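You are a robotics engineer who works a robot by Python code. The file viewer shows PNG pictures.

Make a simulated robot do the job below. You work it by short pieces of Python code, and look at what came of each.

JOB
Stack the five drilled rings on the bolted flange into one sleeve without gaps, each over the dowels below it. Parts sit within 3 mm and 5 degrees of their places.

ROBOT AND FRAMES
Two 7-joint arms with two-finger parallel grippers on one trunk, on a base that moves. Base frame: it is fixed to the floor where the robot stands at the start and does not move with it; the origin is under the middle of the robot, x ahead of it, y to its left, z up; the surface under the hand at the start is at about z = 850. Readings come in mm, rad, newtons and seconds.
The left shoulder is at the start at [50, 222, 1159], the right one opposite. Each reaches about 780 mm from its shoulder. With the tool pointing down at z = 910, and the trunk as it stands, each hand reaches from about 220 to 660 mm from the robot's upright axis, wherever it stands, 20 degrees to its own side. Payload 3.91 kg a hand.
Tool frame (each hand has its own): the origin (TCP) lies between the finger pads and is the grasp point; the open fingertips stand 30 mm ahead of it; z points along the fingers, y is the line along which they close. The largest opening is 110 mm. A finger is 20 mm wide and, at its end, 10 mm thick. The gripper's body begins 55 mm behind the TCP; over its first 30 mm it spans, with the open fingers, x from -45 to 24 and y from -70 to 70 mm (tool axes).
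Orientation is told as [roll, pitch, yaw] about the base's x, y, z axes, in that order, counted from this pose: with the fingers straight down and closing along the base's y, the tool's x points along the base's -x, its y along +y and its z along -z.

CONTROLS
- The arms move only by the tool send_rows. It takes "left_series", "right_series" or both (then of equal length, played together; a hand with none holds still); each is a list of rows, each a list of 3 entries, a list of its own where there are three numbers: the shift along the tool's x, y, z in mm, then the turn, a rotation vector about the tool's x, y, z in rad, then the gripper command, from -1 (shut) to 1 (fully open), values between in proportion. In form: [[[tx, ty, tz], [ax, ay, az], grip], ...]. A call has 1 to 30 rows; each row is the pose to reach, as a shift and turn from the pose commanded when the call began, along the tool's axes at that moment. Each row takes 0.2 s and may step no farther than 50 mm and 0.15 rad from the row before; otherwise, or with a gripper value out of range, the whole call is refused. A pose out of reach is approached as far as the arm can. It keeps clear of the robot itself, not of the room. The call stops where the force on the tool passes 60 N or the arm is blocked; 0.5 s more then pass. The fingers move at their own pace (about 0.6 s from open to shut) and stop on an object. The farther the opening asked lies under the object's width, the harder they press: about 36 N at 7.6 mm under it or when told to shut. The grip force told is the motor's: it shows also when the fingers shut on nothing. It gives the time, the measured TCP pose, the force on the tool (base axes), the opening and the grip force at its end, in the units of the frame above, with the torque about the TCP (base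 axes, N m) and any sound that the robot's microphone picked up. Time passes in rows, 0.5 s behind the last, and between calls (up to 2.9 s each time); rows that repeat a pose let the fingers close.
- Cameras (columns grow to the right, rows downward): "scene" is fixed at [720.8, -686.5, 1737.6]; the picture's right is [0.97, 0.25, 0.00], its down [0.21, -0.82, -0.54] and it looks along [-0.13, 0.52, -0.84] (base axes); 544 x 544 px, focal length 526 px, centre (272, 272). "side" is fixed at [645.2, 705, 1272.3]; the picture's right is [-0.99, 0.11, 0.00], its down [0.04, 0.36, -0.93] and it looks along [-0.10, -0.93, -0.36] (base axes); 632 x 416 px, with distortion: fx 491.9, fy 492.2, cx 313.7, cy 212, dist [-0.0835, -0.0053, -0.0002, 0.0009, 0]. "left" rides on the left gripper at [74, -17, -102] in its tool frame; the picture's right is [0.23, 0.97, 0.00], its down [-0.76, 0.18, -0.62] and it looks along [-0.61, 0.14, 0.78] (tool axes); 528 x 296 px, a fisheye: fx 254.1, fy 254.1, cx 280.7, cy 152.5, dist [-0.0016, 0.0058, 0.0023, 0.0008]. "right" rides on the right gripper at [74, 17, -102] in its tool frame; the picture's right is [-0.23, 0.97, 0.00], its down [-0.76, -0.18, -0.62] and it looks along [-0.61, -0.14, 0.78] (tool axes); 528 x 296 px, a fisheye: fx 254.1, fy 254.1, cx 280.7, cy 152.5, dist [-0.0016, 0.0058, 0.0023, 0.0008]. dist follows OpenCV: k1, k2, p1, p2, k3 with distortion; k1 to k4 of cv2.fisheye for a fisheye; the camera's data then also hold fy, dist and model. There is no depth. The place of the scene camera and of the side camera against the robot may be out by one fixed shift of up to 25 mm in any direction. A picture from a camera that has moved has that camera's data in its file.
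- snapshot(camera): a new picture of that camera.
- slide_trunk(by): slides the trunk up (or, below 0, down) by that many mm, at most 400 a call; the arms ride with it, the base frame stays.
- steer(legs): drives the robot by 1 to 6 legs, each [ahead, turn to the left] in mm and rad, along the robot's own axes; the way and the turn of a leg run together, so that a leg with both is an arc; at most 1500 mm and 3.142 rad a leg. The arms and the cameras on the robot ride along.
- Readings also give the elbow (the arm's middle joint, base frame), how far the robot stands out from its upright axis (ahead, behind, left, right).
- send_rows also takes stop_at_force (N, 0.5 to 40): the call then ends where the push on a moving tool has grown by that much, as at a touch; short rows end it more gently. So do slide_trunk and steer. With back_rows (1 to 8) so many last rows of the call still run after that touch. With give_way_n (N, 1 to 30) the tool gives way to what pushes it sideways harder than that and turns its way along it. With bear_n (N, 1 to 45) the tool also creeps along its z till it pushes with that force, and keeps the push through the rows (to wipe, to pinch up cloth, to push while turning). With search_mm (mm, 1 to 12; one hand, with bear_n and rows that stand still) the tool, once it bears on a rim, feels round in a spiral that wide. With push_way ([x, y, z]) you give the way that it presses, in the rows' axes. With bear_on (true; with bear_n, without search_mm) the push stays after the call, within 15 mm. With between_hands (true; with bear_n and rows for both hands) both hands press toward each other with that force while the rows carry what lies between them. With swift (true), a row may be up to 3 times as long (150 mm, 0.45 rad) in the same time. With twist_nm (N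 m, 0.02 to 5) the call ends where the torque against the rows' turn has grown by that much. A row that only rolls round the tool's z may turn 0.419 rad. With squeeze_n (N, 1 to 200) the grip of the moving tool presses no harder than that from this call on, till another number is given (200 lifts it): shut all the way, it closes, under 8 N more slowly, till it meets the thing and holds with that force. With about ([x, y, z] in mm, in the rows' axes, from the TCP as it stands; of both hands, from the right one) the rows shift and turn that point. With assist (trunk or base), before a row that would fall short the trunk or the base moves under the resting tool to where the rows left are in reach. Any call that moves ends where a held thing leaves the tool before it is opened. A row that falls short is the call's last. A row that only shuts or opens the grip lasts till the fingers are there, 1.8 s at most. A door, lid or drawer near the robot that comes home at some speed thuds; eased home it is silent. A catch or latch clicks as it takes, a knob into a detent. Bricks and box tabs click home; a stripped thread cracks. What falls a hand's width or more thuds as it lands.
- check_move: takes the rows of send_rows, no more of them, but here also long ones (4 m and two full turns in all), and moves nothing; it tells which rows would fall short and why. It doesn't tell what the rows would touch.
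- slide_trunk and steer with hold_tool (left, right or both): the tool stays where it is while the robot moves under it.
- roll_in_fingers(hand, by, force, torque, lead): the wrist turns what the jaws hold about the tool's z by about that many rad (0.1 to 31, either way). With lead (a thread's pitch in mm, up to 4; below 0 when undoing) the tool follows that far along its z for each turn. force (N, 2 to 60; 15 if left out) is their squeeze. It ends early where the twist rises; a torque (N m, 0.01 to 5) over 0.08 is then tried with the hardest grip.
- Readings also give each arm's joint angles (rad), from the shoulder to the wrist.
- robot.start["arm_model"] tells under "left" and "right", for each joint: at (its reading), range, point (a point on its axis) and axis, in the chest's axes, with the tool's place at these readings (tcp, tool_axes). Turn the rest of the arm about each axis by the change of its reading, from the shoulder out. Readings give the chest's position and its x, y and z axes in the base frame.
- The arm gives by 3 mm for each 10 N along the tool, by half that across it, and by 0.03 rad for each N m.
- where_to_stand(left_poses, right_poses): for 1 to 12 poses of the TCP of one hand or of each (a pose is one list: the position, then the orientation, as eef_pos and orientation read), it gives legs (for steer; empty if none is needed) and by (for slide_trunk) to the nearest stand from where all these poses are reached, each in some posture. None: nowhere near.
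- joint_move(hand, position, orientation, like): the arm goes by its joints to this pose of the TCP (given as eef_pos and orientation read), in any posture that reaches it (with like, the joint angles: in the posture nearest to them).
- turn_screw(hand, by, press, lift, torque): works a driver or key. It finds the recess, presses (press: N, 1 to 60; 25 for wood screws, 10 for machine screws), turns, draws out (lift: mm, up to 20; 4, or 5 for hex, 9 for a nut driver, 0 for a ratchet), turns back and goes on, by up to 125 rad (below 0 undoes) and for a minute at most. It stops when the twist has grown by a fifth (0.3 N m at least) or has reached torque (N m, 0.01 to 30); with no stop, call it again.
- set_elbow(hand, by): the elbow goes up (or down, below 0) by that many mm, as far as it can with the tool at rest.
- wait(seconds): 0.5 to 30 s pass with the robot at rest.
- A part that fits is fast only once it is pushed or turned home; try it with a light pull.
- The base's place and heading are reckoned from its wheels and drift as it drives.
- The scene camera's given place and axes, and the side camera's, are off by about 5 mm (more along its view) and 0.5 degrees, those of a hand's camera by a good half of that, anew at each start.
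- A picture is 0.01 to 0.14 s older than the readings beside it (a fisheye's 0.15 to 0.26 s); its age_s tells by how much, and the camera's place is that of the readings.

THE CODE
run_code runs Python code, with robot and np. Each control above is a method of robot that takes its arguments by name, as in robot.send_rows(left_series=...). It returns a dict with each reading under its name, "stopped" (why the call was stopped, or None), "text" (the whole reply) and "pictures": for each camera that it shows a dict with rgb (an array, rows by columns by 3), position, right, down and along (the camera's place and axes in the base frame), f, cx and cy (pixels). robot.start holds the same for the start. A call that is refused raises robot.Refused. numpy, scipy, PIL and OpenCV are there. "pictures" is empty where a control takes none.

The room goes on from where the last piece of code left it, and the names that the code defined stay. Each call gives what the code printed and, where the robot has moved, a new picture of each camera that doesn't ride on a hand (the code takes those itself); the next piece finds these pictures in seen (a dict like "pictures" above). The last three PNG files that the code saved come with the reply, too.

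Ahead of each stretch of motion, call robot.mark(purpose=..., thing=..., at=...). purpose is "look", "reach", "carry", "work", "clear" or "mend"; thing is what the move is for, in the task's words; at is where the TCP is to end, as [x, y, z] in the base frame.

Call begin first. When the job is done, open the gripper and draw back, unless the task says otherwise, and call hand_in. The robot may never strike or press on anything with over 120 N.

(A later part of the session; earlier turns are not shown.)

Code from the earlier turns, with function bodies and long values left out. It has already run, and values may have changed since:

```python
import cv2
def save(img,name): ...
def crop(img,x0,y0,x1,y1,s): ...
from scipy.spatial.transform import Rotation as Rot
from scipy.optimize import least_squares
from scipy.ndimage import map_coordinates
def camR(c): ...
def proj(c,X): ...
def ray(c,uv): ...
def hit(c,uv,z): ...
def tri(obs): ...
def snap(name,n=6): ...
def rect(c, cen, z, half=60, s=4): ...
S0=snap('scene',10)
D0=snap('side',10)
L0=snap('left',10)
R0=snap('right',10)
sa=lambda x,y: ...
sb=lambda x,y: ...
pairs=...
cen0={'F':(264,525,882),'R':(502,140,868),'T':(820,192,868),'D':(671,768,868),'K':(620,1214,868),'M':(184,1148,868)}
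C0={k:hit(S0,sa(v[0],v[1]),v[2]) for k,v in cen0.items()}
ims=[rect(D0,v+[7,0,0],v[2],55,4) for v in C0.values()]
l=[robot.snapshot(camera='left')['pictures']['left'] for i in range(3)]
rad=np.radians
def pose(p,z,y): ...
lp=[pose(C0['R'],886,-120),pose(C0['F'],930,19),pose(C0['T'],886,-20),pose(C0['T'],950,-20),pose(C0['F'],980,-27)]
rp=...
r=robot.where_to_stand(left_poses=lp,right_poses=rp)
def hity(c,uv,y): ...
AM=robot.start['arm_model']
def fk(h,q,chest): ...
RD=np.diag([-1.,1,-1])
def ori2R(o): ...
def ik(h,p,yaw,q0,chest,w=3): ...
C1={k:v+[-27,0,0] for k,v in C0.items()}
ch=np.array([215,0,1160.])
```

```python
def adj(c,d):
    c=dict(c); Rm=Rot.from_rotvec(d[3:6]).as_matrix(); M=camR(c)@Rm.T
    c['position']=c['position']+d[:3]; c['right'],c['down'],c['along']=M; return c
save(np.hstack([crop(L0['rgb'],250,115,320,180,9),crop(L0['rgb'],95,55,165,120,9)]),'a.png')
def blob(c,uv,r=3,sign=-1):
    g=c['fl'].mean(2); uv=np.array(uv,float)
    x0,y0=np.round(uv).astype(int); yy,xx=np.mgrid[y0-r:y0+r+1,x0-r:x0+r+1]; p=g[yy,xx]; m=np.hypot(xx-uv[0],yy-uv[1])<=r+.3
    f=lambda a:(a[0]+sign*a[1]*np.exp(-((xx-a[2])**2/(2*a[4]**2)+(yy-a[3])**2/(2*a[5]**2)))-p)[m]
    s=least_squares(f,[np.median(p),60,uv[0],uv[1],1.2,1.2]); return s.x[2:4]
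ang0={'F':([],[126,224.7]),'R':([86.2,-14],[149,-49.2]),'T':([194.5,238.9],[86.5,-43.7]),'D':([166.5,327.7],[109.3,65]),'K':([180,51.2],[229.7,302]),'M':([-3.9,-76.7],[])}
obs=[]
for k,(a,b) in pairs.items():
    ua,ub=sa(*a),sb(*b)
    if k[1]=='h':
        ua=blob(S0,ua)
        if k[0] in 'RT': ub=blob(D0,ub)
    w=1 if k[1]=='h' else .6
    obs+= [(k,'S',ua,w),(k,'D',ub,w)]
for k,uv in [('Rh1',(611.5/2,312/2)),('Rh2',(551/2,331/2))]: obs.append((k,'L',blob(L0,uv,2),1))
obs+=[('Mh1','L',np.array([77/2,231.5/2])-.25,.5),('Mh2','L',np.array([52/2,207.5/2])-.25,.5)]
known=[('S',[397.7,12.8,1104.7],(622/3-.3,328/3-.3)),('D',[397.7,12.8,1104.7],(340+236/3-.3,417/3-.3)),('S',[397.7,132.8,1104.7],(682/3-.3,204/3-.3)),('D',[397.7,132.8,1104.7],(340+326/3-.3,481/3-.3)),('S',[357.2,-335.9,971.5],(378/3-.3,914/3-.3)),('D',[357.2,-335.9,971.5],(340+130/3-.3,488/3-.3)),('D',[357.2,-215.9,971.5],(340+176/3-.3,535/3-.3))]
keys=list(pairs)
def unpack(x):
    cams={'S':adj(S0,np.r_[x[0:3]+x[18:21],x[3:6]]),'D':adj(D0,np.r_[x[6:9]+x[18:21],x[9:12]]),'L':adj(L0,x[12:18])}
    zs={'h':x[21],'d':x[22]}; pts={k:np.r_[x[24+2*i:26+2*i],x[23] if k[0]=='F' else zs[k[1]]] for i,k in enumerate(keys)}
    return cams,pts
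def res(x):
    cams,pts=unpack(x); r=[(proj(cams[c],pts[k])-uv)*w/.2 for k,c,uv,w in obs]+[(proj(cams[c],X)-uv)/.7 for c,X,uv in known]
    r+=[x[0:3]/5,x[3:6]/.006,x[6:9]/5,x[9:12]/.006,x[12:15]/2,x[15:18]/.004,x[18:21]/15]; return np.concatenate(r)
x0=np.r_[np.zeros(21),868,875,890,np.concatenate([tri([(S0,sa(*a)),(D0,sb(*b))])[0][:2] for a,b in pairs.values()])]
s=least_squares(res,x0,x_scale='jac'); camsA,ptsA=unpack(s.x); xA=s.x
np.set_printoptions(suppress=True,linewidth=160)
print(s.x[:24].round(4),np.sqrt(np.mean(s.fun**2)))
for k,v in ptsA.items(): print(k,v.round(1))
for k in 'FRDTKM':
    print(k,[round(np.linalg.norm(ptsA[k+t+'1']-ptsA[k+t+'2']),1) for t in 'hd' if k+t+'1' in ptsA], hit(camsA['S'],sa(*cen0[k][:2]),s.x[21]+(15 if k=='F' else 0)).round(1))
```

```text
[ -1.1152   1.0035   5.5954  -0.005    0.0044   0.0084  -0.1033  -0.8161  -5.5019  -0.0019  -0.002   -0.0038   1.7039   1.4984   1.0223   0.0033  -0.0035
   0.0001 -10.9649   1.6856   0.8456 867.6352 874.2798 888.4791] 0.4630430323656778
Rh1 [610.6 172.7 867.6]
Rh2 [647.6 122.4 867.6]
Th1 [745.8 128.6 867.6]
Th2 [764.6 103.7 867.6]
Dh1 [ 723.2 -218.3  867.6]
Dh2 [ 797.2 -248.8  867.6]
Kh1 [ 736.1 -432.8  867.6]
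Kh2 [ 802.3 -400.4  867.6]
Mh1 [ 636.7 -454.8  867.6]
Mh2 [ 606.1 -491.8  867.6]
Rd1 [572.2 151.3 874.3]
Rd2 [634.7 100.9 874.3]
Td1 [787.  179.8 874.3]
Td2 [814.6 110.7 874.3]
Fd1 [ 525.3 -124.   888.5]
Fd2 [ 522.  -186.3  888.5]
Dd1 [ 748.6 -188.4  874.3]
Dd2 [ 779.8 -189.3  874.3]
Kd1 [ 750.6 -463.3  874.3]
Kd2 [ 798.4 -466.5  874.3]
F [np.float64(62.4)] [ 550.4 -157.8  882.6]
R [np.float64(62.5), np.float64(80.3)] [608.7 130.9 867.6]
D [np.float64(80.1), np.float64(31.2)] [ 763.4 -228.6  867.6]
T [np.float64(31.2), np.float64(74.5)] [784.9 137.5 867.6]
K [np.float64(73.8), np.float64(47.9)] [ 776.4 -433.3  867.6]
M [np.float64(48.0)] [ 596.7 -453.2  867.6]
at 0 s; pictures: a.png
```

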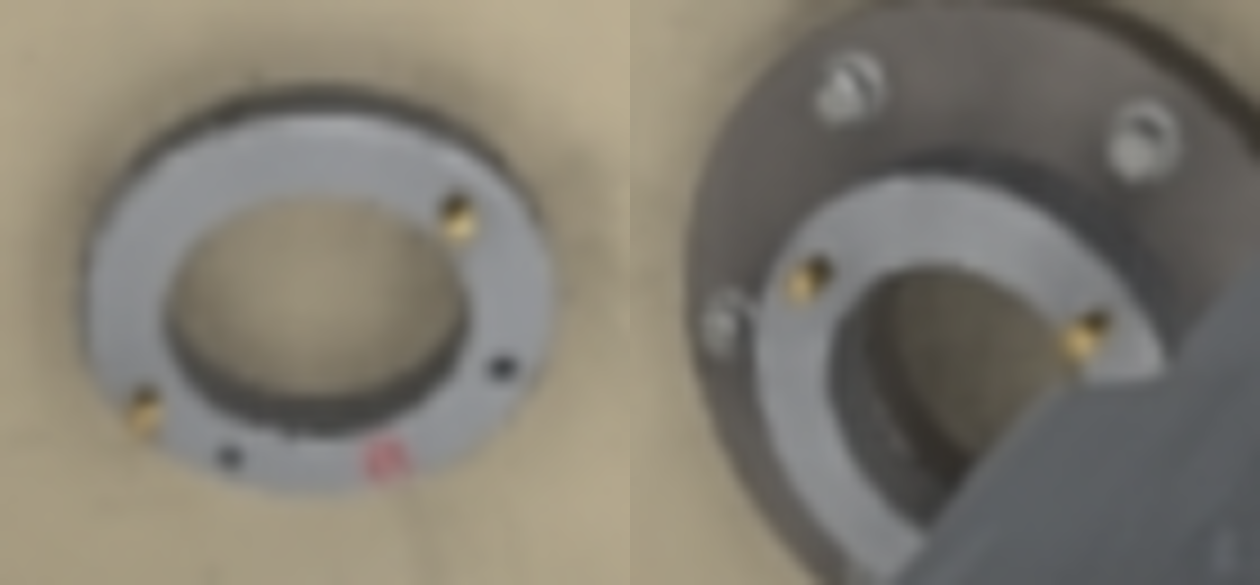

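```python
robot.mark(purpose='reach',thing='drilled rings',at=[623,73,1135])
r=robot.steer(legs=[[225,0]]); print(r['text']); last=r
L1=snap('left'); R1=snap('right'); S1=snap('scene'); D1=snap('side')
save(np.vstack([crop(L1['rgb'],0,0,528,296,2),crop(R1['rgb'],0,0,528,296,2)]),'c.png')
```

```text
clock: 2.0
left_eef_pos: [623.4, 74.3, 1134.0]
left_orientation: [-0.001, 0.0, 0.005]
left_wrist_force: [0.4, -0.6, 0.7]
left_moment: [-0.03, -0.01, 0.02]
left_gripper_width: 109.9
left_gripper_force: 0.0
left_joint angles: [2.011, 0.469, -1.566, 1.719, -1.15, 1.71, -1.861]
left_elbow: [523.6, 344.3, 1274.2]
right_eef_pos: [584.0, -274.1, 1000.2]
right_orientation: [0.0, 0.0, 0.003]
right_wrist_force: [-0.1, -0.1, -0.6]
right_moment: [-0.02, -0.01, 0.0]
right_gripper_width: 110.1
right_gripper_force: 0.0
right_joint angles: [-0.576, 2.194, 0.483, 2.155, 1.923, -1.15, 0.833]
right_elbow: [388.7, -458.1, 1302.3]
trunk travel left (down, up): [-401.0, 81.0]
robot x, y, heading: [226.9, 0.1, 0.007]
stands out: [443.0, 293.0, 395.0, 533.0]
chest position: [227.3, -0.8, 1159.0]
chest axes: [[1.0, 0.0042, -0.0003], [-0.0042, 1.0, 0.0], [0.0003, 0.0, 1.0]]
at 2 s; pictures: scene, side, c.png
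```

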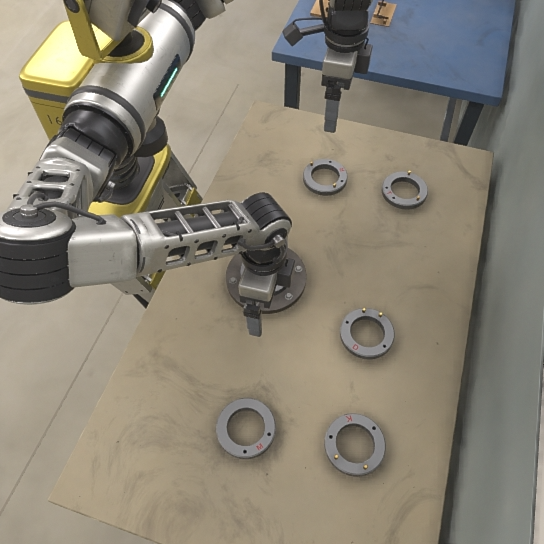

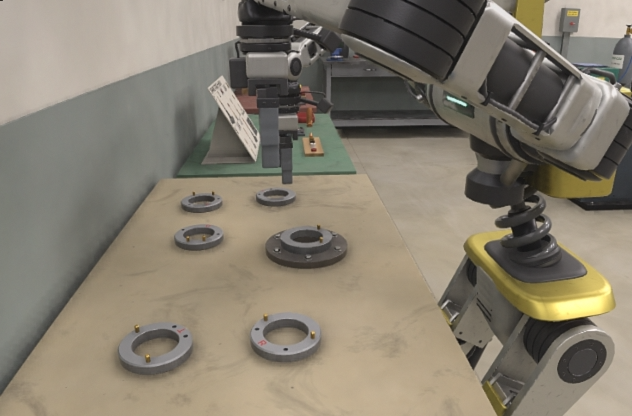

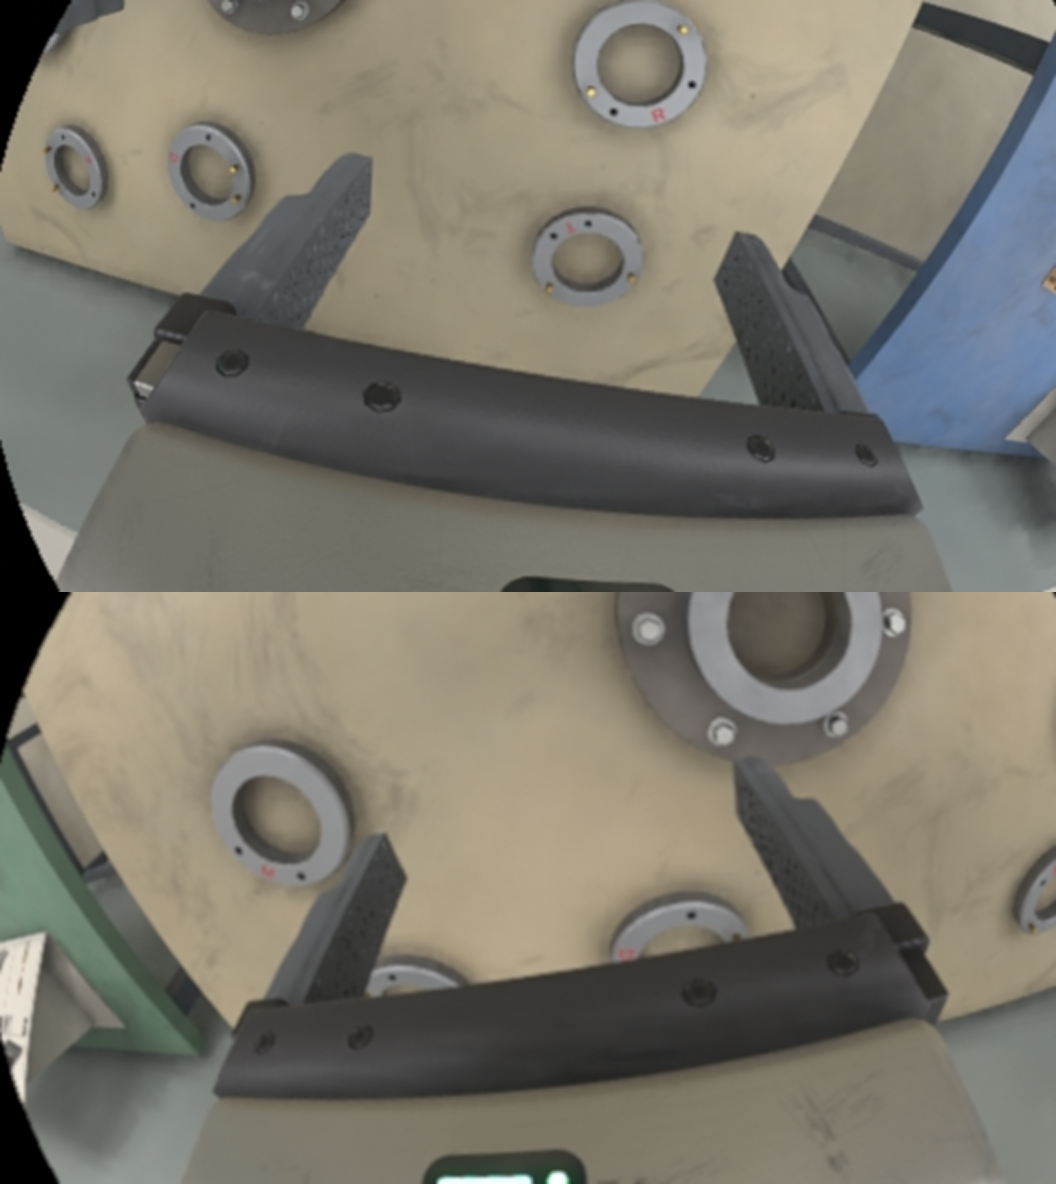

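```python
for c,rr,h in [(L0,robot.start,'left'),(L1,last,'left'),(R0,robot.start,'right'),(R1,last,'right')]:
    Rt=ori2R(rr[h+'_orientation']); print(h,c['position'],(Rt.T@(c['position']-rr[h+'_eef_pos'])).round(2),(camR(c)@Rt).round(4).ravel())
cmd={h:[np.array(last[h+'_eef_pos'],float),ori2R([0,0,0.004]),1.0] for h in ('left','right')}
def Ryaw(y): return ori2R([0,0,rad(y)])
def yawof(Rm): return np.degrees(Rot.from_matrix(Rm@RD).as_euler('xyz')[2])
def torows(h,poses):
    p0,Rc,_=cmd[h]
    return [[(Rc.T@(p-p0)).tolist(),Rot.from_matrix(Rc.T@Rm).as_rotvec().tolist(),float(g)] for p,Rm,g in poses]
def ease(n):
    t=np.arange(1,n+1)/n; return 0.5*t+0.5*(3*t*t-2*t**3)
def path(h,p,Rm,g=None,n=None,ctrl=(),turn=(0,1)):
    p0,Rc,g0=cmd[h]; g=g0 if g is None else g; p=np.array(p,float)
    cp=[p0]+[np.array(c,float) for c in ctrl]+[p]; rv=Rot.from_matrix(Rc.T@Rm).as_rotvec()
    def bez(s):
        a=cp
        while len(a)>1: a=[a[i]*(1-s)+a[i+1]*s for i in range(len(a)-1)]
        return a[0]
    for m in ([n] if n else range(1,31)):
        ss=ease(m); us=np.clip((ss-turn[0])/(turn[1]-turn[0]),0,1); ps=np.array([p0]+[bez(s) for s in ss])
        if np.linalg.norm(np.diff(ps,axis=0),axis=1).max()<42 and np.diff(np.r_[0,us]).max()*np.linalg.norm(rv)<.145: break
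    return [(ps[i+1],Rc@Rot.from_rotvec(rv*us[i]).as_matrix(),g0+(g-g0)*ss[i]) for i in range(len(ss))]
def chk(**ps):
    r=robot.check_move(**{h+'_series':torows(h,v) for h,v in ps.items()}); print(r['text']); return r
def go(left=None,right=None,**kw):
    global last
    ps={h:v for h,v in (('left',left),('right',right)) if v}
    r=robot.send_rows(**{h+'_series':torows(h,v) for h,v in ps.items()},**kw); last=r
    for h,v in ps.items():
        cmd[h]=list(v[-1])
        print(h,'cmd',cmd[h][0].round(1),round(yawof(cmd[h][1]),2),'| pos',r[h+'_eef_pos'],np.degrees(r[h+'_orientation']).round(2),'F',r[h+'_wrist_force'],'M',r[h+'_moment'],'w',r[h+'_gripper_width'],r[h+'_gripper_force'],'q',r[h+'_joint angles'])
    print('stopped:',r['stopped'],'t',r['clock'],'chest',r['chest position'],{k:v for k,v in r.items() if k not in robot.start})
    return r
pl=path('left',[608.7,131,950],Ryaw(-54)); pr=path('right',[763,-229,960],Ryaw(-100)); print(len(pl),len(pr))
n=max(len(pl),len(pr)); pl=path('left',[608.7,131,950],Ryaw(-54),n=n); pr=path('right',[763,-229,960],Ryaw(-100),n=n)
chk(left=pl,right=pr)
chk(left=pl+[(np.array([608.7,131,885]),Ryaw(-54),1),(np.array([600,50,970]),Ryaw(0),1),(np.array([550,-158,950]),Ryaw(85),1),(np.array([550,-158,912]),Ryaw(85),1)],right=pr+[pr[-1]]*4)
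chk(right=pr+[(np.array([763,-229,885]),Ryaw(-100),1),(np.array([550,-158,970]),Ryaw(22),1),(np.array([776,-433,960]),Ryaw(26),1),(np.array([776,-433,885]),Ryaw(26),1),(np.array([550,-158,1000]),Ryaw(-76),1),(np.array([597,-453,885]),Ryaw(75),1)])
```

```text
left [ 323.6   55.1 1236.8] [  74.03  -17.55 -102.17] [ 0.2278  0.9737  0.0002 -0.7627  0.1786 -0.6216 -0.6052  0.1415  0.7834]
left [ 551.4   55.4 1237.5] [  72.09  -18.64 -103.48] [ 0.2286  0.9735 -0.0017 -0.7606  0.1776 -0.6244 -0.6076  0.144   0.7811]
right [ 282.1 -259.  1102.1] [  75.     16.8  -100.69] [-0.2286  0.9735 -0.0015 -0.7616 -0.1799 -0.6226 -0.6063 -0.1412  0.7826]
right [ 509.7 -257.  1102.2] [  74.25   17.32 -102.  ] [-0.2261  0.9741  0.0001 -0.7618 -0.1767 -0.6232 -0.607  -0.141   0.7821]
9 16
right hand would fall short: row 15, 16 (row 15: joint 1, 2 at its end (1 is at the shoulder); short by 5.0 mm and 0.035 rad; another posture of the arm reaches the last pose; with assist the robot looks for a place from which the rows are in reach)
right hand would fall short: row 15, 16, 17, 18, 19, 20 (row 15: joint 1, 2 at its end (1 is at the shoulder); short by 5.0 mm and 0.035 rad; another posture of the arm reaches the last pose; with assist the robot looks for a place from which the rows are in reach)
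right hand would fall short: row 15, 16, 17, 18, 20 (row 15: joint 1, 2 at its end (1 is at the shoulder); short by 5.0 mm and 0.035 rad; another posture of the arm reaches the last pose; with assist the robot looks for a place from which the rows are in reach)
at 2 s; pictures: scene, side
```

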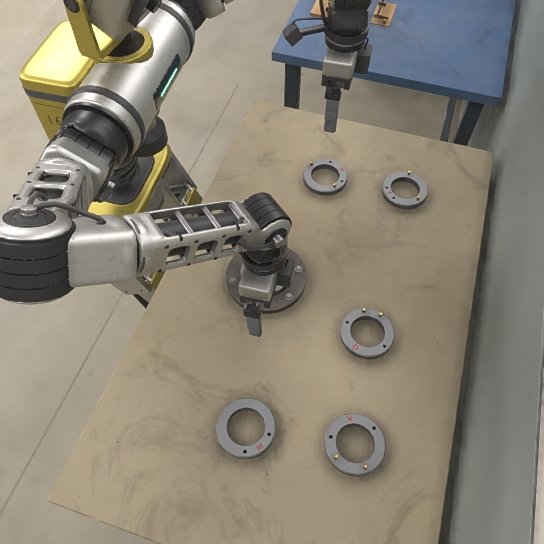

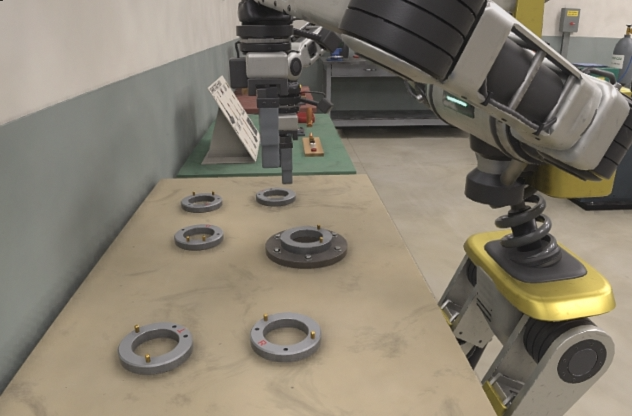

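```python
ch=np.array(last['chest position']); qr=np.array(last['right_joint angles'])
rng=np.random.default_rng(0); lo,hi=np.array(AM['right']['range']).T
sols=[]
for i in range(150):
    q,e=ik('right',np.array([763,-229,1000.]),-100,rng.uniform(lo,hi),ch,w=.5)
    if e<.3:
        tr=[fk('right',qr+(q-qr)*s,ch) for s in np.linspace(0,1,21)]
        sols.append((np.abs(q-qr).sum(),q,min(t[0][2] for t in tr),max(t[0][2] for t in tr),max(np.degrees(np.arccos(-t[1][2,2])) for t in tr),tr[-1][2][3]))
sols.sort(key=lambda a:a[0])
for a in sols[:40]: print(round(a[0],2),a[1].round(2),np.round(a[2:5]),a[5].round())
```

```text
code9:9: RuntimeWarning: invalid value encountered in arccos
  sols.append((np.abs(q-qr).sum(),q,min(t[0][2] for t in tr),max(t[0][2] for t in tr),max(np.degrees(np.arccos(-t[1][2,2])) for t in tr),tr[-1][2][3]))
8.77 [ 1.21  0.52 -0.81  1.32  1.08 -2.01  2.32] [ 934. 1025.   13.] [ 531. -357. 1077.]
8.77 [ 1.21  0.52 -0.81  1.32  1.08 -2.01  2.32] [ 934. 1025.   13.] [ 531. -357. 1077.]
8.77 [ 1.21  0.52 -0.81  1.32  1.08 -2.01  2.32] [ 934. 1025.   13.] [ 531. -357. 1077.]
8.77 [ 1.21  0.52 -0.81  1.32  1.08 -2.01  2.32] [ 934. 1025.   13.] [ 531. -357. 1077.]
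8.77 [ 1.21  0.52 -0.81  1.32  1.08 -2.01  2.32] [ 934. 1025.   13.] [ 531. -357. 1077.]
8.77 [ 1.21  0.52 -0.81  1.32  1.08 -2.01  2.32] [ 934. 1025.   13.] [ 531. -357. 1077.]
8.77 [ 1.21  0.52 -0.81  1.32  1.08 -2.01  2.32] [ 934. 1025.   13.] [ 531. -357. 1077.]
8.77 [ 1.21  0.52 -0.81  1.32  1.08 -2.01  2.32] [ 934. 1025.   13.] [ 531. -357. 1077.]
8.77 [ 1.21  0.52 -0.81  1.32  1.08 -2.01  2.32] [ 934. 1025.   13.] [ 531. -357. 1077.]
8.77 [ 1.21  0.52 -0.81  1.32  1.08 -2.01  2.32] [ 934. 1025.   13.] [ 531. -357. 1077.]
8.77 [ 1.21  0.52 -0.81  1.32  1.08 -2.01  2.32] [ 934. 1025.   13.] [ 531. -357. 1077.]
8.82 [ 1.38  0.61 -1.13  1.32  1.33 -1.84  2.38] [ 932. 1021.   17.] [ 528. -380. 1118.]
8.92 [ 1.54  0.66 -1.42  1.32  1.52 -1.69  2.41] [ 929. 1018.   22.] [ 525. -389. 1156.]
9.01 [ 1.66  0.66 -1.61  1.32  1.64 -1.6   2.41] [ 925. 1016.   25.] [ 524. -390. 1180.]
9.06 [ 1.72  0.66 -1.72  1.32  1.7  -1.55  2.4 ] [ 923. 1014.   27.] [ 523. -389. 1194.]
9.07 [ 1.73  0.65 -1.74  1.32  1.71 -1.54  2.4 ] [ 922. 1014.   27.] [ 523. -389. 1196.]
9.16 [ 1.85  0.63 -1.93  1.32  1.84 -1.44  2.38] [ 917. 1012.   31.] [ 521. -383. 1221.]
9.27 [ 1.94  0.6  -2.08  1.32  1.94 -1.37  2.35] [ 913. 1011.   34.] [ 520. -376. 1241.]
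9.28 [ 1.94  0.6  -2.09  1.32  1.95 -1.36  2.35] [ 913. 1010.   34.] [ 520. -375. 1242.]
9.34 [ 1.96  0.59 -2.12  1.32  1.97 -1.35  2.35] [ 912. 1010.   35.] [ 520. -374. 1246.]
9.39 [ 1.97  0.58 -2.15  1.32  1.99 -1.33  2.34] [ 911. 1010.   36.] [ 519. -372. 1250.]
9.51 [ 2.01  0.56 -2.22  1.32  2.04 -1.3   2.32] [ 909. 1009.   38.] [ 519. -367. 1259.]
12.88 [ 2.15 -0.4   2.52  1.32 -2.33 -1.14  1.26] [ 817. 1488.  116.] [ 519. -117. 1297.]
12.88 [ 2.15 -0.4   2.52  1.32 -2.33 -1.14  1.26] [ 817. 1488.  116.] [ 519. -117. 1297.]
12.88 [ 2.15 -0.4   2.52  1.32 -2.33 -1.14  1.26] [ 817. 1488.  116.] [ 519. -117. 1297.]
12.88 [ 2.15 -0.4   2.52  1.32 -2.33 -1.14  1.26] [ 817. 1488.  116.] [ 519. -117. 1297.]
12.88 [ 2.15 -0.4   2.52  1.32 -2.33 -1.14  1.26] [ 817. 1488.  116.] [ 519. -117. 1297.]
12.88 [ 2.15 -0.4   2.52  1.32 -2.33 -1.14  1.26] [ 817. 1488.  116.] [ 519. -117. 1297.]
12.88 [ 2.15 -0.4   2.52  1.32 -2.33 -1.14  1.26] [ 817. 1488.  116.] [ 519. -117. 1297.]
13.01 [ 2.17 -0.38  2.57  1.32 -2.38 -1.12  1.28] [ 810. 1496.  117.] [ 519. -123. 1303.]
13.01 [ 2.17 -0.38  2.57  1.32 -2.38 -1.12  1.28] [ 810. 1496.  117.] [ 519. -123. 1303.]
14.3 [ 1.41  0.63 -1.2   1.32 -1.77  1.81 -0.75] [ 986. 1176.   99.] [ 527. -383. 1126.]
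14.3 [ 1.43  0.63 -1.24  1.32 -1.74  1.79 -0.74] [ 986. 1173.   98.] [ 527. -384. 1132.]
14.3 [ 1.44  0.63 -1.24  1.32 -1.74  1.79 -0.74] [ 986. 1172.   98.] [ 527. -384. 1132.]
14.31 [ 1.45  0.64 -1.26  1.32 -1.73  1.78 -0.74] [ 986. 1171.   98.] [ 527. -385. 1134.]
14.33 [ 1.5   0.65 -1.35  1.32 -1.67  1.73 -0.74] [ 986. 1163.   97.] [ 526. -387. 1146.]
14.34 [ 2.17 -0.38  2.57  1.32  0.77  1.12 -1.86] [ 837. 1572.  172.] [ 519. -123. 1302.]
14.34 [ 2.17 -0.38  2.57  1.32  0.77  1.12 -1.86] [ 837. 1572.  172.] [ 519. -123. 1302.]
14.35 [ 2.17 -0.38  2.57  1.32  0.77  1.12 -1.86] [ 837. 1572.  172.] [ 519. -123. 1302.]
14.35 [ 2.17 -0.38  2.57  1.32  0.77  1.12 -1.86] [ 837. 1572.  172.] [ 519. -123. 1302.]
at 2 s; pictures: none, as the robot has not moved
```

```python
q,e=ik('right',np.array([763,-229,1050.]),-100,np.array([1.54,0.66,-1.42,1.32,1.52,-1.69,2.41]),ch,w=.5); print(q.round(2),e)
zmin=1e9
for s_ in np.linspace(0,1,11):
    p,Rm,pts=fk('right',qr+(q-qr)*s_,ch); z=min((p+Rm@[0,a,30])[2] for a in(-65,65)); zmin=min(z,zmin); print(p.round(),round(z),pts[3].round())
assert zmin>900
robot.mark(purpose='reach',thing='drilled ring D',at=[763,-229,1050])
r=robot.joint_move(hand='right',position=[763,-229,1050],orientation=[0,0,float(rad(-100))],like=q.tolist()); print(r['text']); last=r
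cmd['right']=[np.array([763,-229,1050.]),Ryaw(-100),1.0]
```

```text
[ 1.63  0.64 -1.39  1.29  1.56 -1.79  2.4 ] 0.00022558539624528633
[ 584. -276. 1000.] 970 [ 391. -459. 1301.]
[ 599. -342. 1020.] 987 [ 344. -486. 1283.]
[ 601. -392. 1023.] 984 [ 310. -506. 1249.]
[ 602. -422. 1010.] 968 [ 293. -517. 1205.]
[ 610. -428.  989.] 945 [ 297. -521. 1160.]
[ 629. -412.  968.] 928 [ 320. -516. 1121.]
[ 655. -380.  955.] 921 [ 359. -503. 1095.]
[ 686. -338.  957.] 928 [ 406. -482. 1087.]
[ 715. -295.  973.] 942 [ 455. -455. 1099.]
[ 741. -257. 1004.] 971 [ 498. -422. 1131.]
[ 763. -229. 1050.] 1020 [ 528. -384. 1178.]
clock: 6.5
left_eef_pos: [623.7, 74.4, 1134.2]
left_orientation: [-0.001, 0.0, 0.005]
left_wrist_force: [0.6, 0.4, -0.1]
left_moment: [-0.02, 0.03, 0.0]
left_gripper_width: 109.9
left_gripper_force: 0.1
left_joint angles: [2.011, 0.469, -1.566, 1.717, -1.15, 1.71, -1.861]
left_elbow: [524.0, 339.5, 1277.1]
right_eef_pos: [762.6, -229.9, 1050.2]
right_orientation: [-0.003, -0.003, -1.745]
right_wrist_force: [-0.5, -0.1, 0.1]
right_moment: [-0.02, 0.01, 0.0]
right_gripper_width: 110.1
right_gripper_force: 0.0
right_joint angles: [1.587, 0.634, -1.314, 1.288, 1.506, -1.831, 2.396]
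right_elbow: [529.5, -383.0, 1168.2]
trunk travel left (down, up): [-401.0, 81.0]
robot x, y, heading: [227.4, 0.1, 0.007]
stands out: [606.0, 293.0, 395.0, 452.0]
chest position: [227.6, -0.8, 1158.6]
chest axes: [[1.0, 0.0042, 0.0001], [-0.0042, 1.0, 0.0], [-0.0001, 0.0, 1.0]]
at 7 s; pictures: scene, side
```

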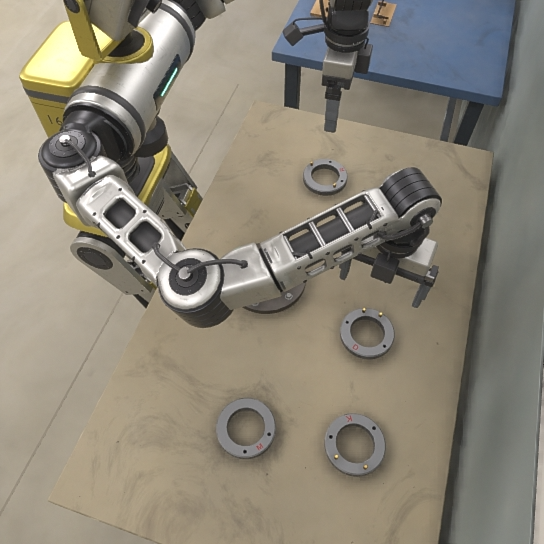

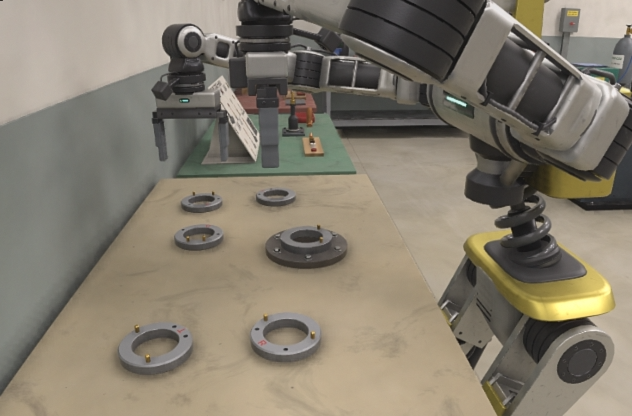

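```python
R2=snap('right'); L1b=snap('left')
print(L1['position'],L1b['position'],np.abs(L1['fl']/L1['fl'].mean()-L1b['fl']/L1b['fl'].mean())[0:160,250:400].mean())
print('R by L1',hit(L1,(640/2,63/2),867).round(1))
robot.mark(purpose='reach',thing='drilled ring R',at=[607,131,886])
go(left=path('left',[607,131,945],Ryaw(-54),ctrl=[[607,131,1030]]))
L2=snap('left')
save(np.vstack([crop(L2['rgb'],0,0,528,296,2),crop(R2['rgb'],0,0,528,296,2)]),'c.png')
save(rect(L2,[607,131],867,65,8),'a.png')
```

```text
[ 551.4   55.4 1237.5] [ 551.7   55.5 1237.7] 0.025747154461156368
R by L1 [609.  127.7 867. ]
left cmd [607. 131. 945.] -54.0 | pos [608.8, 129.8, 945.5] [ -0.17   0.06 -53.74] F [0.1, -0.2, 0.1] M [-0.02, 0.01, -0.02] w 109.9 0.0 q [1.635, 0.705, -1.728, 2.018, -1.573, 1.443, -2.775]
stopped: None t 8.8 chest [227.6, -0.8, 1158.8] {"left joints allow a turn about the tool's z of": [0.175, -5.76]}
at 9 s; pictures: scene, side, c.png, a.png
```

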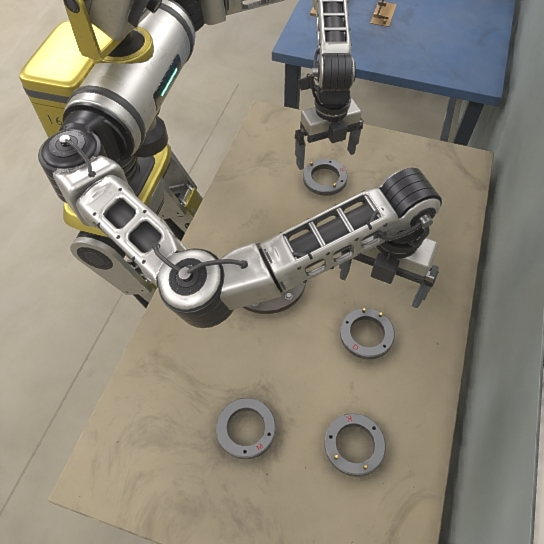

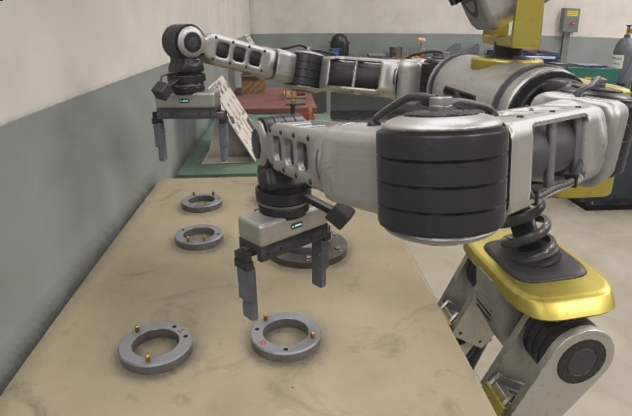

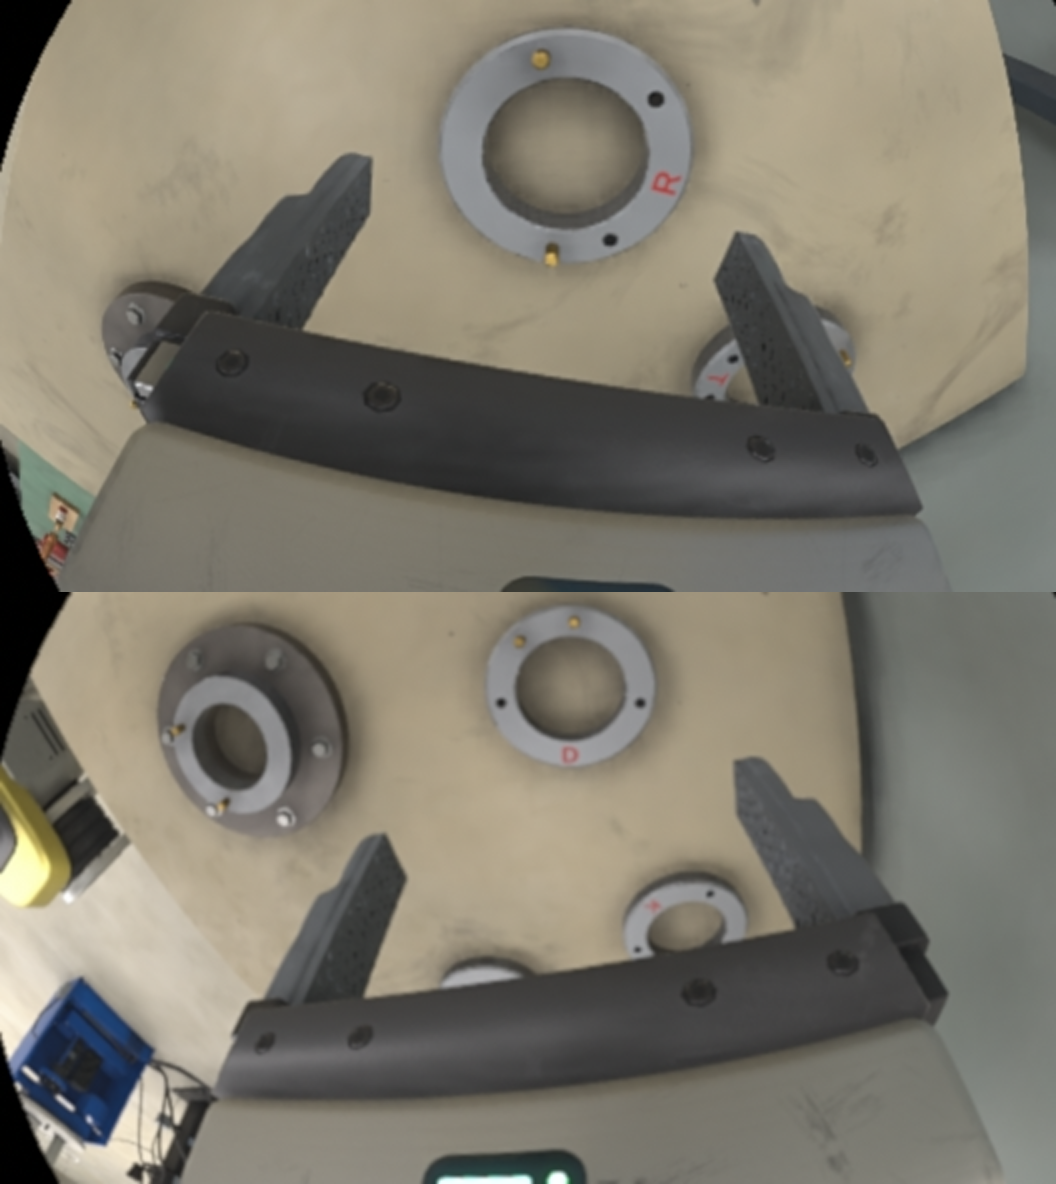

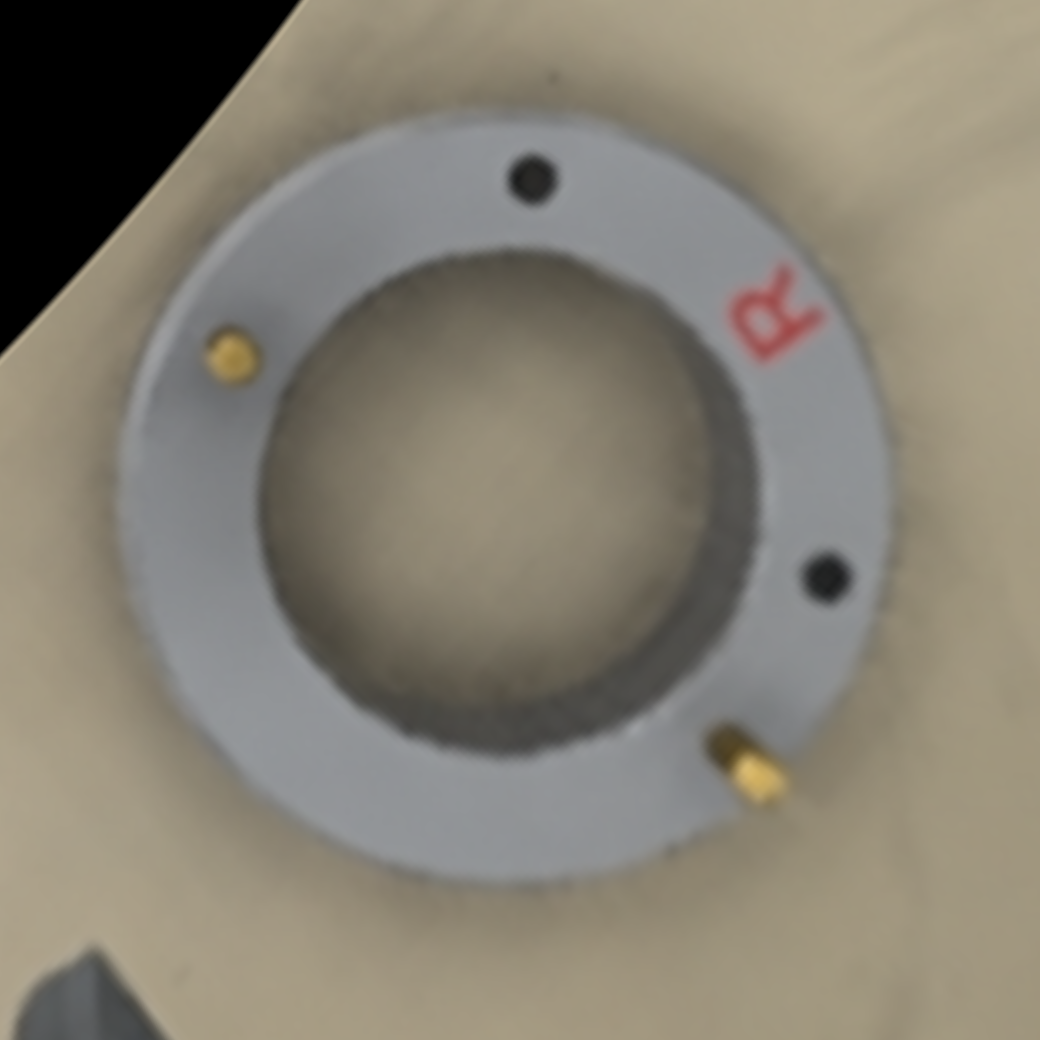

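```python
maskpoly={'left':[(0,592),(0,430),(125,375),(150,320),(185,288),(200,286),(280,190),(305,188),(340,148),(378,152),(378,218),(310,325),(750,395),(708,280),(735,226),(762,230),(795,280),(815,292),(870,410),(925,510),(1056,592)],
'right':[(0,592),(208,500),(243,405),(265,400),(320,298),(340,290),(365,244),(390,236),(412,288),(372,392),(790,325),(728,220),(728,165),(762,160),(798,200),(822,204),(880,310),(910,310),(950,400),(1056,592)]}
MASK={}
for h,pp in maskpoly.items():
    m=np.zeros((296,528),np.uint8); cv2.fillPoly(m,[(np.array(pp)/2).astype(np.int32)],1); MASK[h]=cv2.dilate(m,np.ones((3,3),np.uint8))
def samp(c,uv):
    return np.stack([map_coordinates(c['fl'][...,i],[uv[...,1],uv[...,0]],order=1,mode='nearest') for i in range(3)],-1)
def circ(cen,r,a,Rm=np.eye(3),dz=0):
    a=np.atleast_1d(a); return np.asarray(cen)+np.stack([r*np.cos(a),r*np.sin(a),0*a+dz],-1)@Rm.T
def visible(c,uv,h,m=4):
    H,W=c['fl'].shape[:2]; ok=(uv[...,0]>m)&(uv[...,0]<W-1-m)&(uv[...,1]>m)&(uv[...,1]<H-1-m)
    if h in MASK: ok&=MASK[h][np.clip(uv[...,1].astype(int),0,H-1),np.clip(uv[...,0].astype(int),0,W-1)]==0
    return ok
def edges(c,h,cen,r,Rm=np.eye(3),rng_=3,a=None,sign=1,thr=8,w=(0,.3,.7)):
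    # sign=+1: brighter outward
    a=np.linspace(0,2*np.pi,90,endpoint=False) if a is None else a
    u=proj(c,circ(cen,r,a,Rm)); t=proj(c,circ(cen,r,a+1e-3,Rm))-u; t/=np.linalg.norm(t,axis=1,keepdims=True); n=np.c_[t[:,1],-t[:,0]]
    n*=np.sign(((proj(c,circ(cen,r+.5,a,Rm))-u)*n).sum(1))[:,None]
    s=np.arange(-rng_-2.5,rng_+2.51,.1); pr=samp(c,u[:,None]+n[:,None]*s[None,:,None])@np.array(w)
    from scipy.ndimage import gaussian_filter1d
    g=sign*gaussian_filter1d(pr,6,axis=1,order=1)*10; out=[]; ok=visible(c,u,h)
    for i in np.where(ok)[0]:
        j=25+np.argmax(g[i,25:-25])
        if j in(25,len(s)-26) or g[i,j]<thr: continue
        d=.5*(g[i,j-1]-g[i,j+1])/(g[i,j-1]-2*g[i,j]+g[i,j+1])
        out.append(np.r_[a[i],u[i]+n[i]*(s[j]+.1*d),n[i]])
    return np.array(out).reshape(-1,5)
def eres(c,E,cen,r,Rm=np.eye(3)):
    d=ray(c,E[:,1:3]); nz=Rm[:,2]; t=((np.asarray(cen)-c['position'])@nz)/(d@nz); q=(c['position']+d*t[:,None]-cen)@Rm
    return ((E[:,1:3]-proj(c,circ(cen,r,np.arctan2(q[:,1],q[:,0]),Rm)))*E[:,3:5]).sum(1)
def findring(c,h,cen,Ri=31.5,rs=(6,3,2),freez=False,a=None):
    cen=np.array(cen,float); r=Ri
    for rg in rs:
        E=edges(c,h,cen,r,rng_=rg,a=a)
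        if len(E)<15: return None
        s=least_squares(lambda x:np.r_[eres(c,E,np.r_[x[:2],cen[2]],x[2]),(x[2]-Ri)*.3],np.r_[cen[:2],r],loss='cauchy',f_scale=.3); cen[:2]=s.x[:2]; r=s.x[2]
    k=np.abs(s.fun[:-1])<.6
    return cen,r,E[k],np.sqrt(np.mean(s.fun[:-1][k]**2))
def findhole(c,h,X,Rm=np.eye(3)):
    from scipy.special import erf
    u=proj(c,X)
    if not visible(c,u,h,6): return None
    J=np.stack([proj(c,X+Rm[:,0])-u,proj(c,X+Rm[:,1])-u],1); Ji=np.linalg.inv(J); g=c['fl']@np.array([.3,.59,.11]); sc=np.sqrt(abs(np.linalg.det(J)))
    for it in range(2):
        r=int(7*np.abs(J).sum(1).max())+1; x0,y0=np.round(u).astype(int); yy,xx=np.mgrid[max(y0-r,0):min(y0+r+1,g.shape[0]),max(x0-r,0):min(x0+r+1,g.shape[1])]
        P_=np.c_[xx.ravel(),yy.ravel()]; k=np.linalg.norm((P_-u)@Ji.T,axis=1)<6; P_=P_[k]; v=g[P_[:,1],P_[:,0]]
        if len(v)<10: return None
        f=lambda a:a[2]-a[3]*.5*(1+erf((a[4]-np.linalg.norm((P_-a[:2])@Ji.T,axis=1))*sc/a[5]))-v
        s=least_squares(f,[u[0],u[1],np.percentile(v,75),np.ptp(v),3,1.],bounds=([-np.inf,-np.inf,0,0,2,.3],[np.inf,np.inf,300,300,4,3])); u=s.x[:2]
    return u if s.x[3]>35 and np.std(s.fun)<9 else None
RING={'F':[550.4,-157.8,882.6],'R':[608.7,130.9,867.6],'D':[763.4,-228.6,867.6],'T':[784.9,137.5,867.6],'K':[776.4,-433.3,867.6],'M':[596.7,-453.2,867.6]}
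views={'S0':(S0,'S',camsA['S'],'FRDTKM'),'D0':(D0,'D',camsA['D'],'FRDT'),'L0':(L0,'left',L0,'RM'),'L1':(L1,'left',L1,'RTDK'),'L2':(L2,'left',L2,'R'),'R1':(R1,'right',R1,'FM'),'R2':(R2,'right',R2,'FDK')}
OBS=[]
def addobs(vn):
    c,h,cg,ks=views[vn]
    for k in ks:
        o=findring(cg,h,RING[k],rs=(6,3,2) if h in MASK else (2,1.5))
        if o is None: print(vn,k,'none'); continue
        cen,r,E,rms=o; hs=[findhole(cg,h,circ(cen,40.5*r/31.5,rad(a))[0]) for a in ang0[k][0]]
        pol=[(lambda d:(round(np.hypot(*d[:2]),2),round(np.degrees(np.arctan2(d[1],d[0])),2)))(hit(cg,u,cen[2])-cen) if u is not None else None for u in hs]
        OBS.append((vn,k,E,hs)); print(vn,k,cen.round(1),round(r,2),len(E),round(rms,2),[tuple(map(float,p)) if p else None for p in pol])
for vn in views: addobs(vn)
```

```text
S0 F [ 549.8 -156.9  882.6] 31.65 90 0.1 []
S0 R [607.8 131.9 867.6] 31.76 88 0.11 [(41.42, 86.16), (40.65, -13.05)]
S0 D [ 762.6 -227.3  867.6] 31.79 90 0.11 [(40.49, 167.21), (40.66, -31.79)]
S0 T [785.2 138.1 867.6] 31.64 89 0.14 [(40.6, -166.51), (40.27, -120.75)]
S0 K [ 776.6 -432.3  867.6] 31.88 90 0.17 [(40.57, -179.35), (40.91, 51.19)]
S0 M [ 596.1 -452.4  867.6] 31.89 90 0.12 [(40.71, -3.37), (40.71, -75.67)]
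D0 F [ 550.3 -153.7  882.6] 31.4 83 0.11 []
D0 R [608.  132.7 867.6] 31.63 90 0.13 [(40.01, 86.19), (40.95, -14.73)]
D0 D [ 762.6 -225.7  867.6] 31.33 76 0.16 [(39.93, 169.72), (41.92, -33.42)]
D0 T [784.7 139.9 867.6] 31.58 77 0.2 [(40.56, -163.95), (41.29, -119.32)]
L0 R [602.2 128.3 867.6] 31.53 87 0.14 [(41.09, 85.4), (41.64, -12.77)]
L0 M [ 592.5 -453.   867.6] 31.04 76 0.12 [(41.29, -4.57), None]
L1 R [610.3 128.  867.6] 31.89 90 0.11 [(41.09, 86.12), (41.09, -13.17)]
L1 T [787.3 135.5 867.6] 31.69 90 0.2 [(40.14, -165.04), (40.92, -119.75)]
L1 D [ 766.1 -229.6  867.6] 31.43 74 0.13 [(39.85, 168.78), (41.82, -32.53)]
L1 K [ 780.8 -433.2  867.6] 31.16 77 0.15 [(39.97, -176.56), (40.13, 49.5)]
L2 R [605.4 133.4 867.6] 31.45 89 0.24 [(40.18, 85.8), (40.75, -13.56)]
R1 F [ 553.6 -163.6  882.6] 30.82 56 0.13 []
R1 M [ 598.6 -450.9  867.6] 30.65 90 0.15 [(40.17, -4.47), (40.37, -75.12)]
R2 F [ 557.9 -160.8  882.6] 30.87 90 0.12 []
R2 D [ 766.4 -232.8  867.6] 31.65 90 0.13 [(40.54, 167.39), (40.83, -33.09)]
R2 K [ 778.5 -440.   867.6] 31.97 44 0.09 [None, (40.75, 50.38)]
at 9 s; pictures: none, as the robot has not moved
```

```python
CAMT={'left':(np.array([74,-17,-102.]),camR({'right':[.228,.9737,0],'down':[-.7617,.1784,-.6229],'along':[-.6065,.142,.7823]})),
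      'right':(np.array([74,17,-102.]),camR({'right':[-.228,.9737,0],'down':[-.7617,-.1784,-.6229],'along':[-.6065,-.142,.7823]}))}
def toolof(c,h):
    Rt=camR(c).T@CAMT[h][1]; return c['position']-Rt@CAMT[h][0],Rt
def mkcam(c,h,p,Rt,m):
    c=dict(c); c['position']=p+Rt@(CAMT[h][0]+m[:3]); c['right'],c['down'],c['along']=CAMT[h][1]@Rot.from_rotvec(m[3:6]).as_matrix().T@Rt.T; return c
class Par:
    def __init__(s): s.i={}; s.x=[]; s.sd=[]
    def add(s,n,v,sd):
        v=np.atleast_1d(v).astype(float); s.i[n]=slice(len(s.x),len(s.x)+len(v)); s.x+=list(v); s.sd+=list(np.broadcast_to(sd,v.shape))
    def solve(s,f,**kw):
        x0=np.array(s.x); sd=np.array(s.sd); un=lambda z:{n:(x0+z*sd)[i] for n,i in s.i.items()}
        o=least_squares(lambda z:np.r_[f(un(z)),z],np.zeros(len(x0)),diff_step=None,x_scale='jac',**kw)
        cov=np.sqrt(np.diag(np.linalg.inv(o.jac.T@o.jac)))*sd
        return un(o.x),{n:cov[i] for n,i in s.i.items()},o
EXTRA=[]
def BA():
    P_=Par(); P_.add('com',[0,0,0],15); P_.add('odo',[0,0,0,0,0,0],[3,3,.3,.0005,.0005,.004])
    for h in 'SD': P_.add(h,np.zeros(6),[5]*3+[.007]*3)
    for h in MASK: P_.add(h,np.zeros(6),[2.2]*3+[.004]*3)
    for h in ['S','D','left','right']: P_.add('b'+h,0,.15)
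    for vn,v in views.items():
        if v[1] in MASK: P_.add(vn,np.zeros(6),[.7]*3+[.0015]*3)
    for k in RING: P_.add('c'+k,RING[k][:2],20)
    for k in 'RDTKM': P_.add('a'+k,ang0[k][0],5)
    P_.add('z',867,10); P_.add('zF',882,10); P_.add('Ri',31.5,2); P_.add('Rp',40.5,2)
    def cams(p):
        o={}
        for vn,(c,h,_,_) in views.items():
            if h in MASK:
                t,Rt=toolof(c,h); t=t+p[vn][:3]; Rt=Rot.from_rotvec(p[vn][3:]).as_matrix()@Rt
                if vn=='L0': Ro=Rot.from_rotvec(p['odo'][3:]).as_matrix(); t=Ro@t+p['odo'][:3]; Rt=Ro@Rt
                o[vn]=mkcam(c,h,t,Rt,p[h])
            else: o[vn]=adj(c,p[h]+np.r_[p['com'],0,0,0])
        return o
    def f(p):
        cs=cams(p); r=[]
        for vn,k,E,hs in OBS:
            cen=np.r_[p['c'+k],p['zF' if k=='F' else 'z']]; c=cs[vn]
            r.append((eres(c,E[::2],cen,p['Ri'][0])-p['b'+views[vn][1]])/.3)
            for a,u in zip(p.get('a'+k,[]),hs):
                if u is not None: r.append((proj(c,circ(cen,p['Rp'][0],rad(a))[0])-u)/.2)
        Ro=Rot.from_rotvec(p['odo'][3:]).as_matrix()
        for cn,X,uv in known: r.append((proj(cs[cn+'0'],Ro@np.array(X)+p['odo'][:3])-uv)/.8)
        for e in EXTRA: r.append(e(p,cs))
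        return np.concatenate(r)
    p,sd,o=P_.solve(f,loss='soft_l1',f_scale=2,max_nfev=15); print('rms',np.sqrt(np.mean(o.fun**2)))
    return p,sd,cams(p)
import time; t0=time.time()
p,sd,cs=BA(); print(time.time()-t0)
for k in p: print(k,p[k].round(4),sd[k].round(4))
# thickness, outer radius
for vn,k in [('D0','R'),('D0','T'),('L2','R'),('S0','R'),('S0','D'),('R1','M')]:
    cen=np.r_[p['c'+k],p['z']]; c=cs[vn]; az=np.arctan2(*(cen-c['position'])[1::-1])
    E=edges(c,views[vn][1],cen-[0,0,14],p['Ri'][0],a=az+np.linspace(-.7,.7,25),sign=-1,rng_=2.5,thr=4)
    s=least_squares(lambda x:eres(c,E,cen-[0,0,x[0]],p['Ri'][0]),[14.],loss='cauchy',f_scale=.3); print(vn,k,'h',s.x,len(E))
```

```text
rms 0.615527177102437
7.9456260204315186
com [-4.891  -0.997  -0.3298] [4.114  3.6111 4.0076]
odo [ 2.261  -0.9753 -0.0995  0.0001  0.0001  0.0005] [1.0028 1.3821 0.2956 0.0005 0.0005 0.0018]
S [-5.2576 -1.5738  4.9499 -0.0017  0.0029  0.0087] [4.2956 3.8643 3.9191 0.0014 0.0014 0.0019]
D [-4.5151  1.1868 -2.5368 -0.0005 -0.0053 -0.0041] [4.2571 3.8691 3.8499 0.0007 0.0009 0.0019]
left [-1.7982  3.1818 -0.8227  0.001  -0.004   0.0038] [1.0714 1.0095 0.9747 0.0013 0.0021 0.0021]
right [ 0.9162  1.3664 -2.8627  0.0057  0.0077 -0.004 ] [0.8489 0.8948 1.2283 0.0017 0.0027 0.0022]
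bS [-0.1406] [0.0448]
bD [-0.2226] [0.0436]
bleft [-0.1938] [0.0449]
bright [-0.3193] [0.066]
L0 [ 0.6587  0.6244  0.0752  0.0003 -0.0006  0.0004] [0.7239 0.706  0.5966 0.0012 0.0014 0.0014]
L1 [-2.995   0.2939 -1.0299 -0.0015  0.0007 -0.0015] [0.9567 0.6201 0.6286 0.0013 0.0014 0.0014]
L2 [ 0.6463 -1.6296  1.1511 -0.0005 -0.0006  0.0002] [0.7112 0.8573 0.6858 0.0015 0.0015 0.0014]
R1 [ 0.2973  1.5036  3.6248  0.0012 -0.0007 -0.0018] [0.6874 1.0609 1.03   0.0015 0.0015 0.0015]
R2 [-0.5659  0.1425 -1.2862  0.0037  0.0022  0.0026] [0.7375 0.6708 0.9911 0.0025 0.0018 0.0016]
cF [ 552.6245 -158.4711] [0.6476 0.7401]
cR [610.7116 130.5818] [0.8814 0.9926]
cD [ 765.7991 -229.325 ] [0.7674 0.6775]
cT [788.338  137.1541] [1.0384 0.9779]
cK [ 779.6713 -434.7747] [0.89   0.9198]
cM [ 599.3955 -454.926 ] [0.813  0.9499]
aR [ 85.8601 -13.615 ] [0.2113 0.2407]
aD [167.8284 327.6277] [0.302  0.3009]
aT [194.729  239.8969] [0.4229 0.346 ]
aK [180.9079  50.9418] [0.4734 0.3562]
aM [ -3.6393 -75.3356] [0.3594 0.3774]
z [867.2244] [0.8888]
zF [880.8341] [0.8455]
Ri [32.1009] [0.1144]
Rp [40.8886] [0.1194]
D0 R h [15.6326245] 25
D0 T h [15.33677792] 25
L2 R h [15.02055012] 22
S0 R h [14.94424884] 25
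S0 D h [15.4292688] 25
R1 M h [15.42479749] 25
at 9 s; pictures: none, as the robot has not moved
```

```python
def overlay(c,pts,box,s,cols=None):
    im=crop(c['rgb'],*box,s).copy()
    for i,uvs in enumerate(pts):
        for u in np.reshape(uvs,(-1,2)):
            cv2.circle(im,(int(round((u[0]-box[0]+.5)*s-.5)),int(round((u[1]-box[1]+.5)*s-.5))),2,[(255,0,0),(0,255,0),(0,100,255),(255,255,0)][i%4],-1)
    return im
tips=np.array([[x,y,30] for x in(-10,10) for y in(-65,-55,55,65)],float)
rows=[]
for c,h,bx in [(L2,'left',[(135,65,205,135),(345,105,415,175)]),(R2,'right',[(150,110,220,180),(355,72,425,142)])]:
    u0=proj(mkcam(c,h,np.zeros(3),np.eye(3),np.zeros(6)),tips); u1=proj(mkcam(c,h,np.zeros(3),np.eye(3),p[h]),tips)
    rows.append(np.hstack([overlay(c,[u0,u1],b,9) for b in bx]))
save(np.vstack(rows),'a.png')
```

```text
at 9 s; pictures: a.png
```

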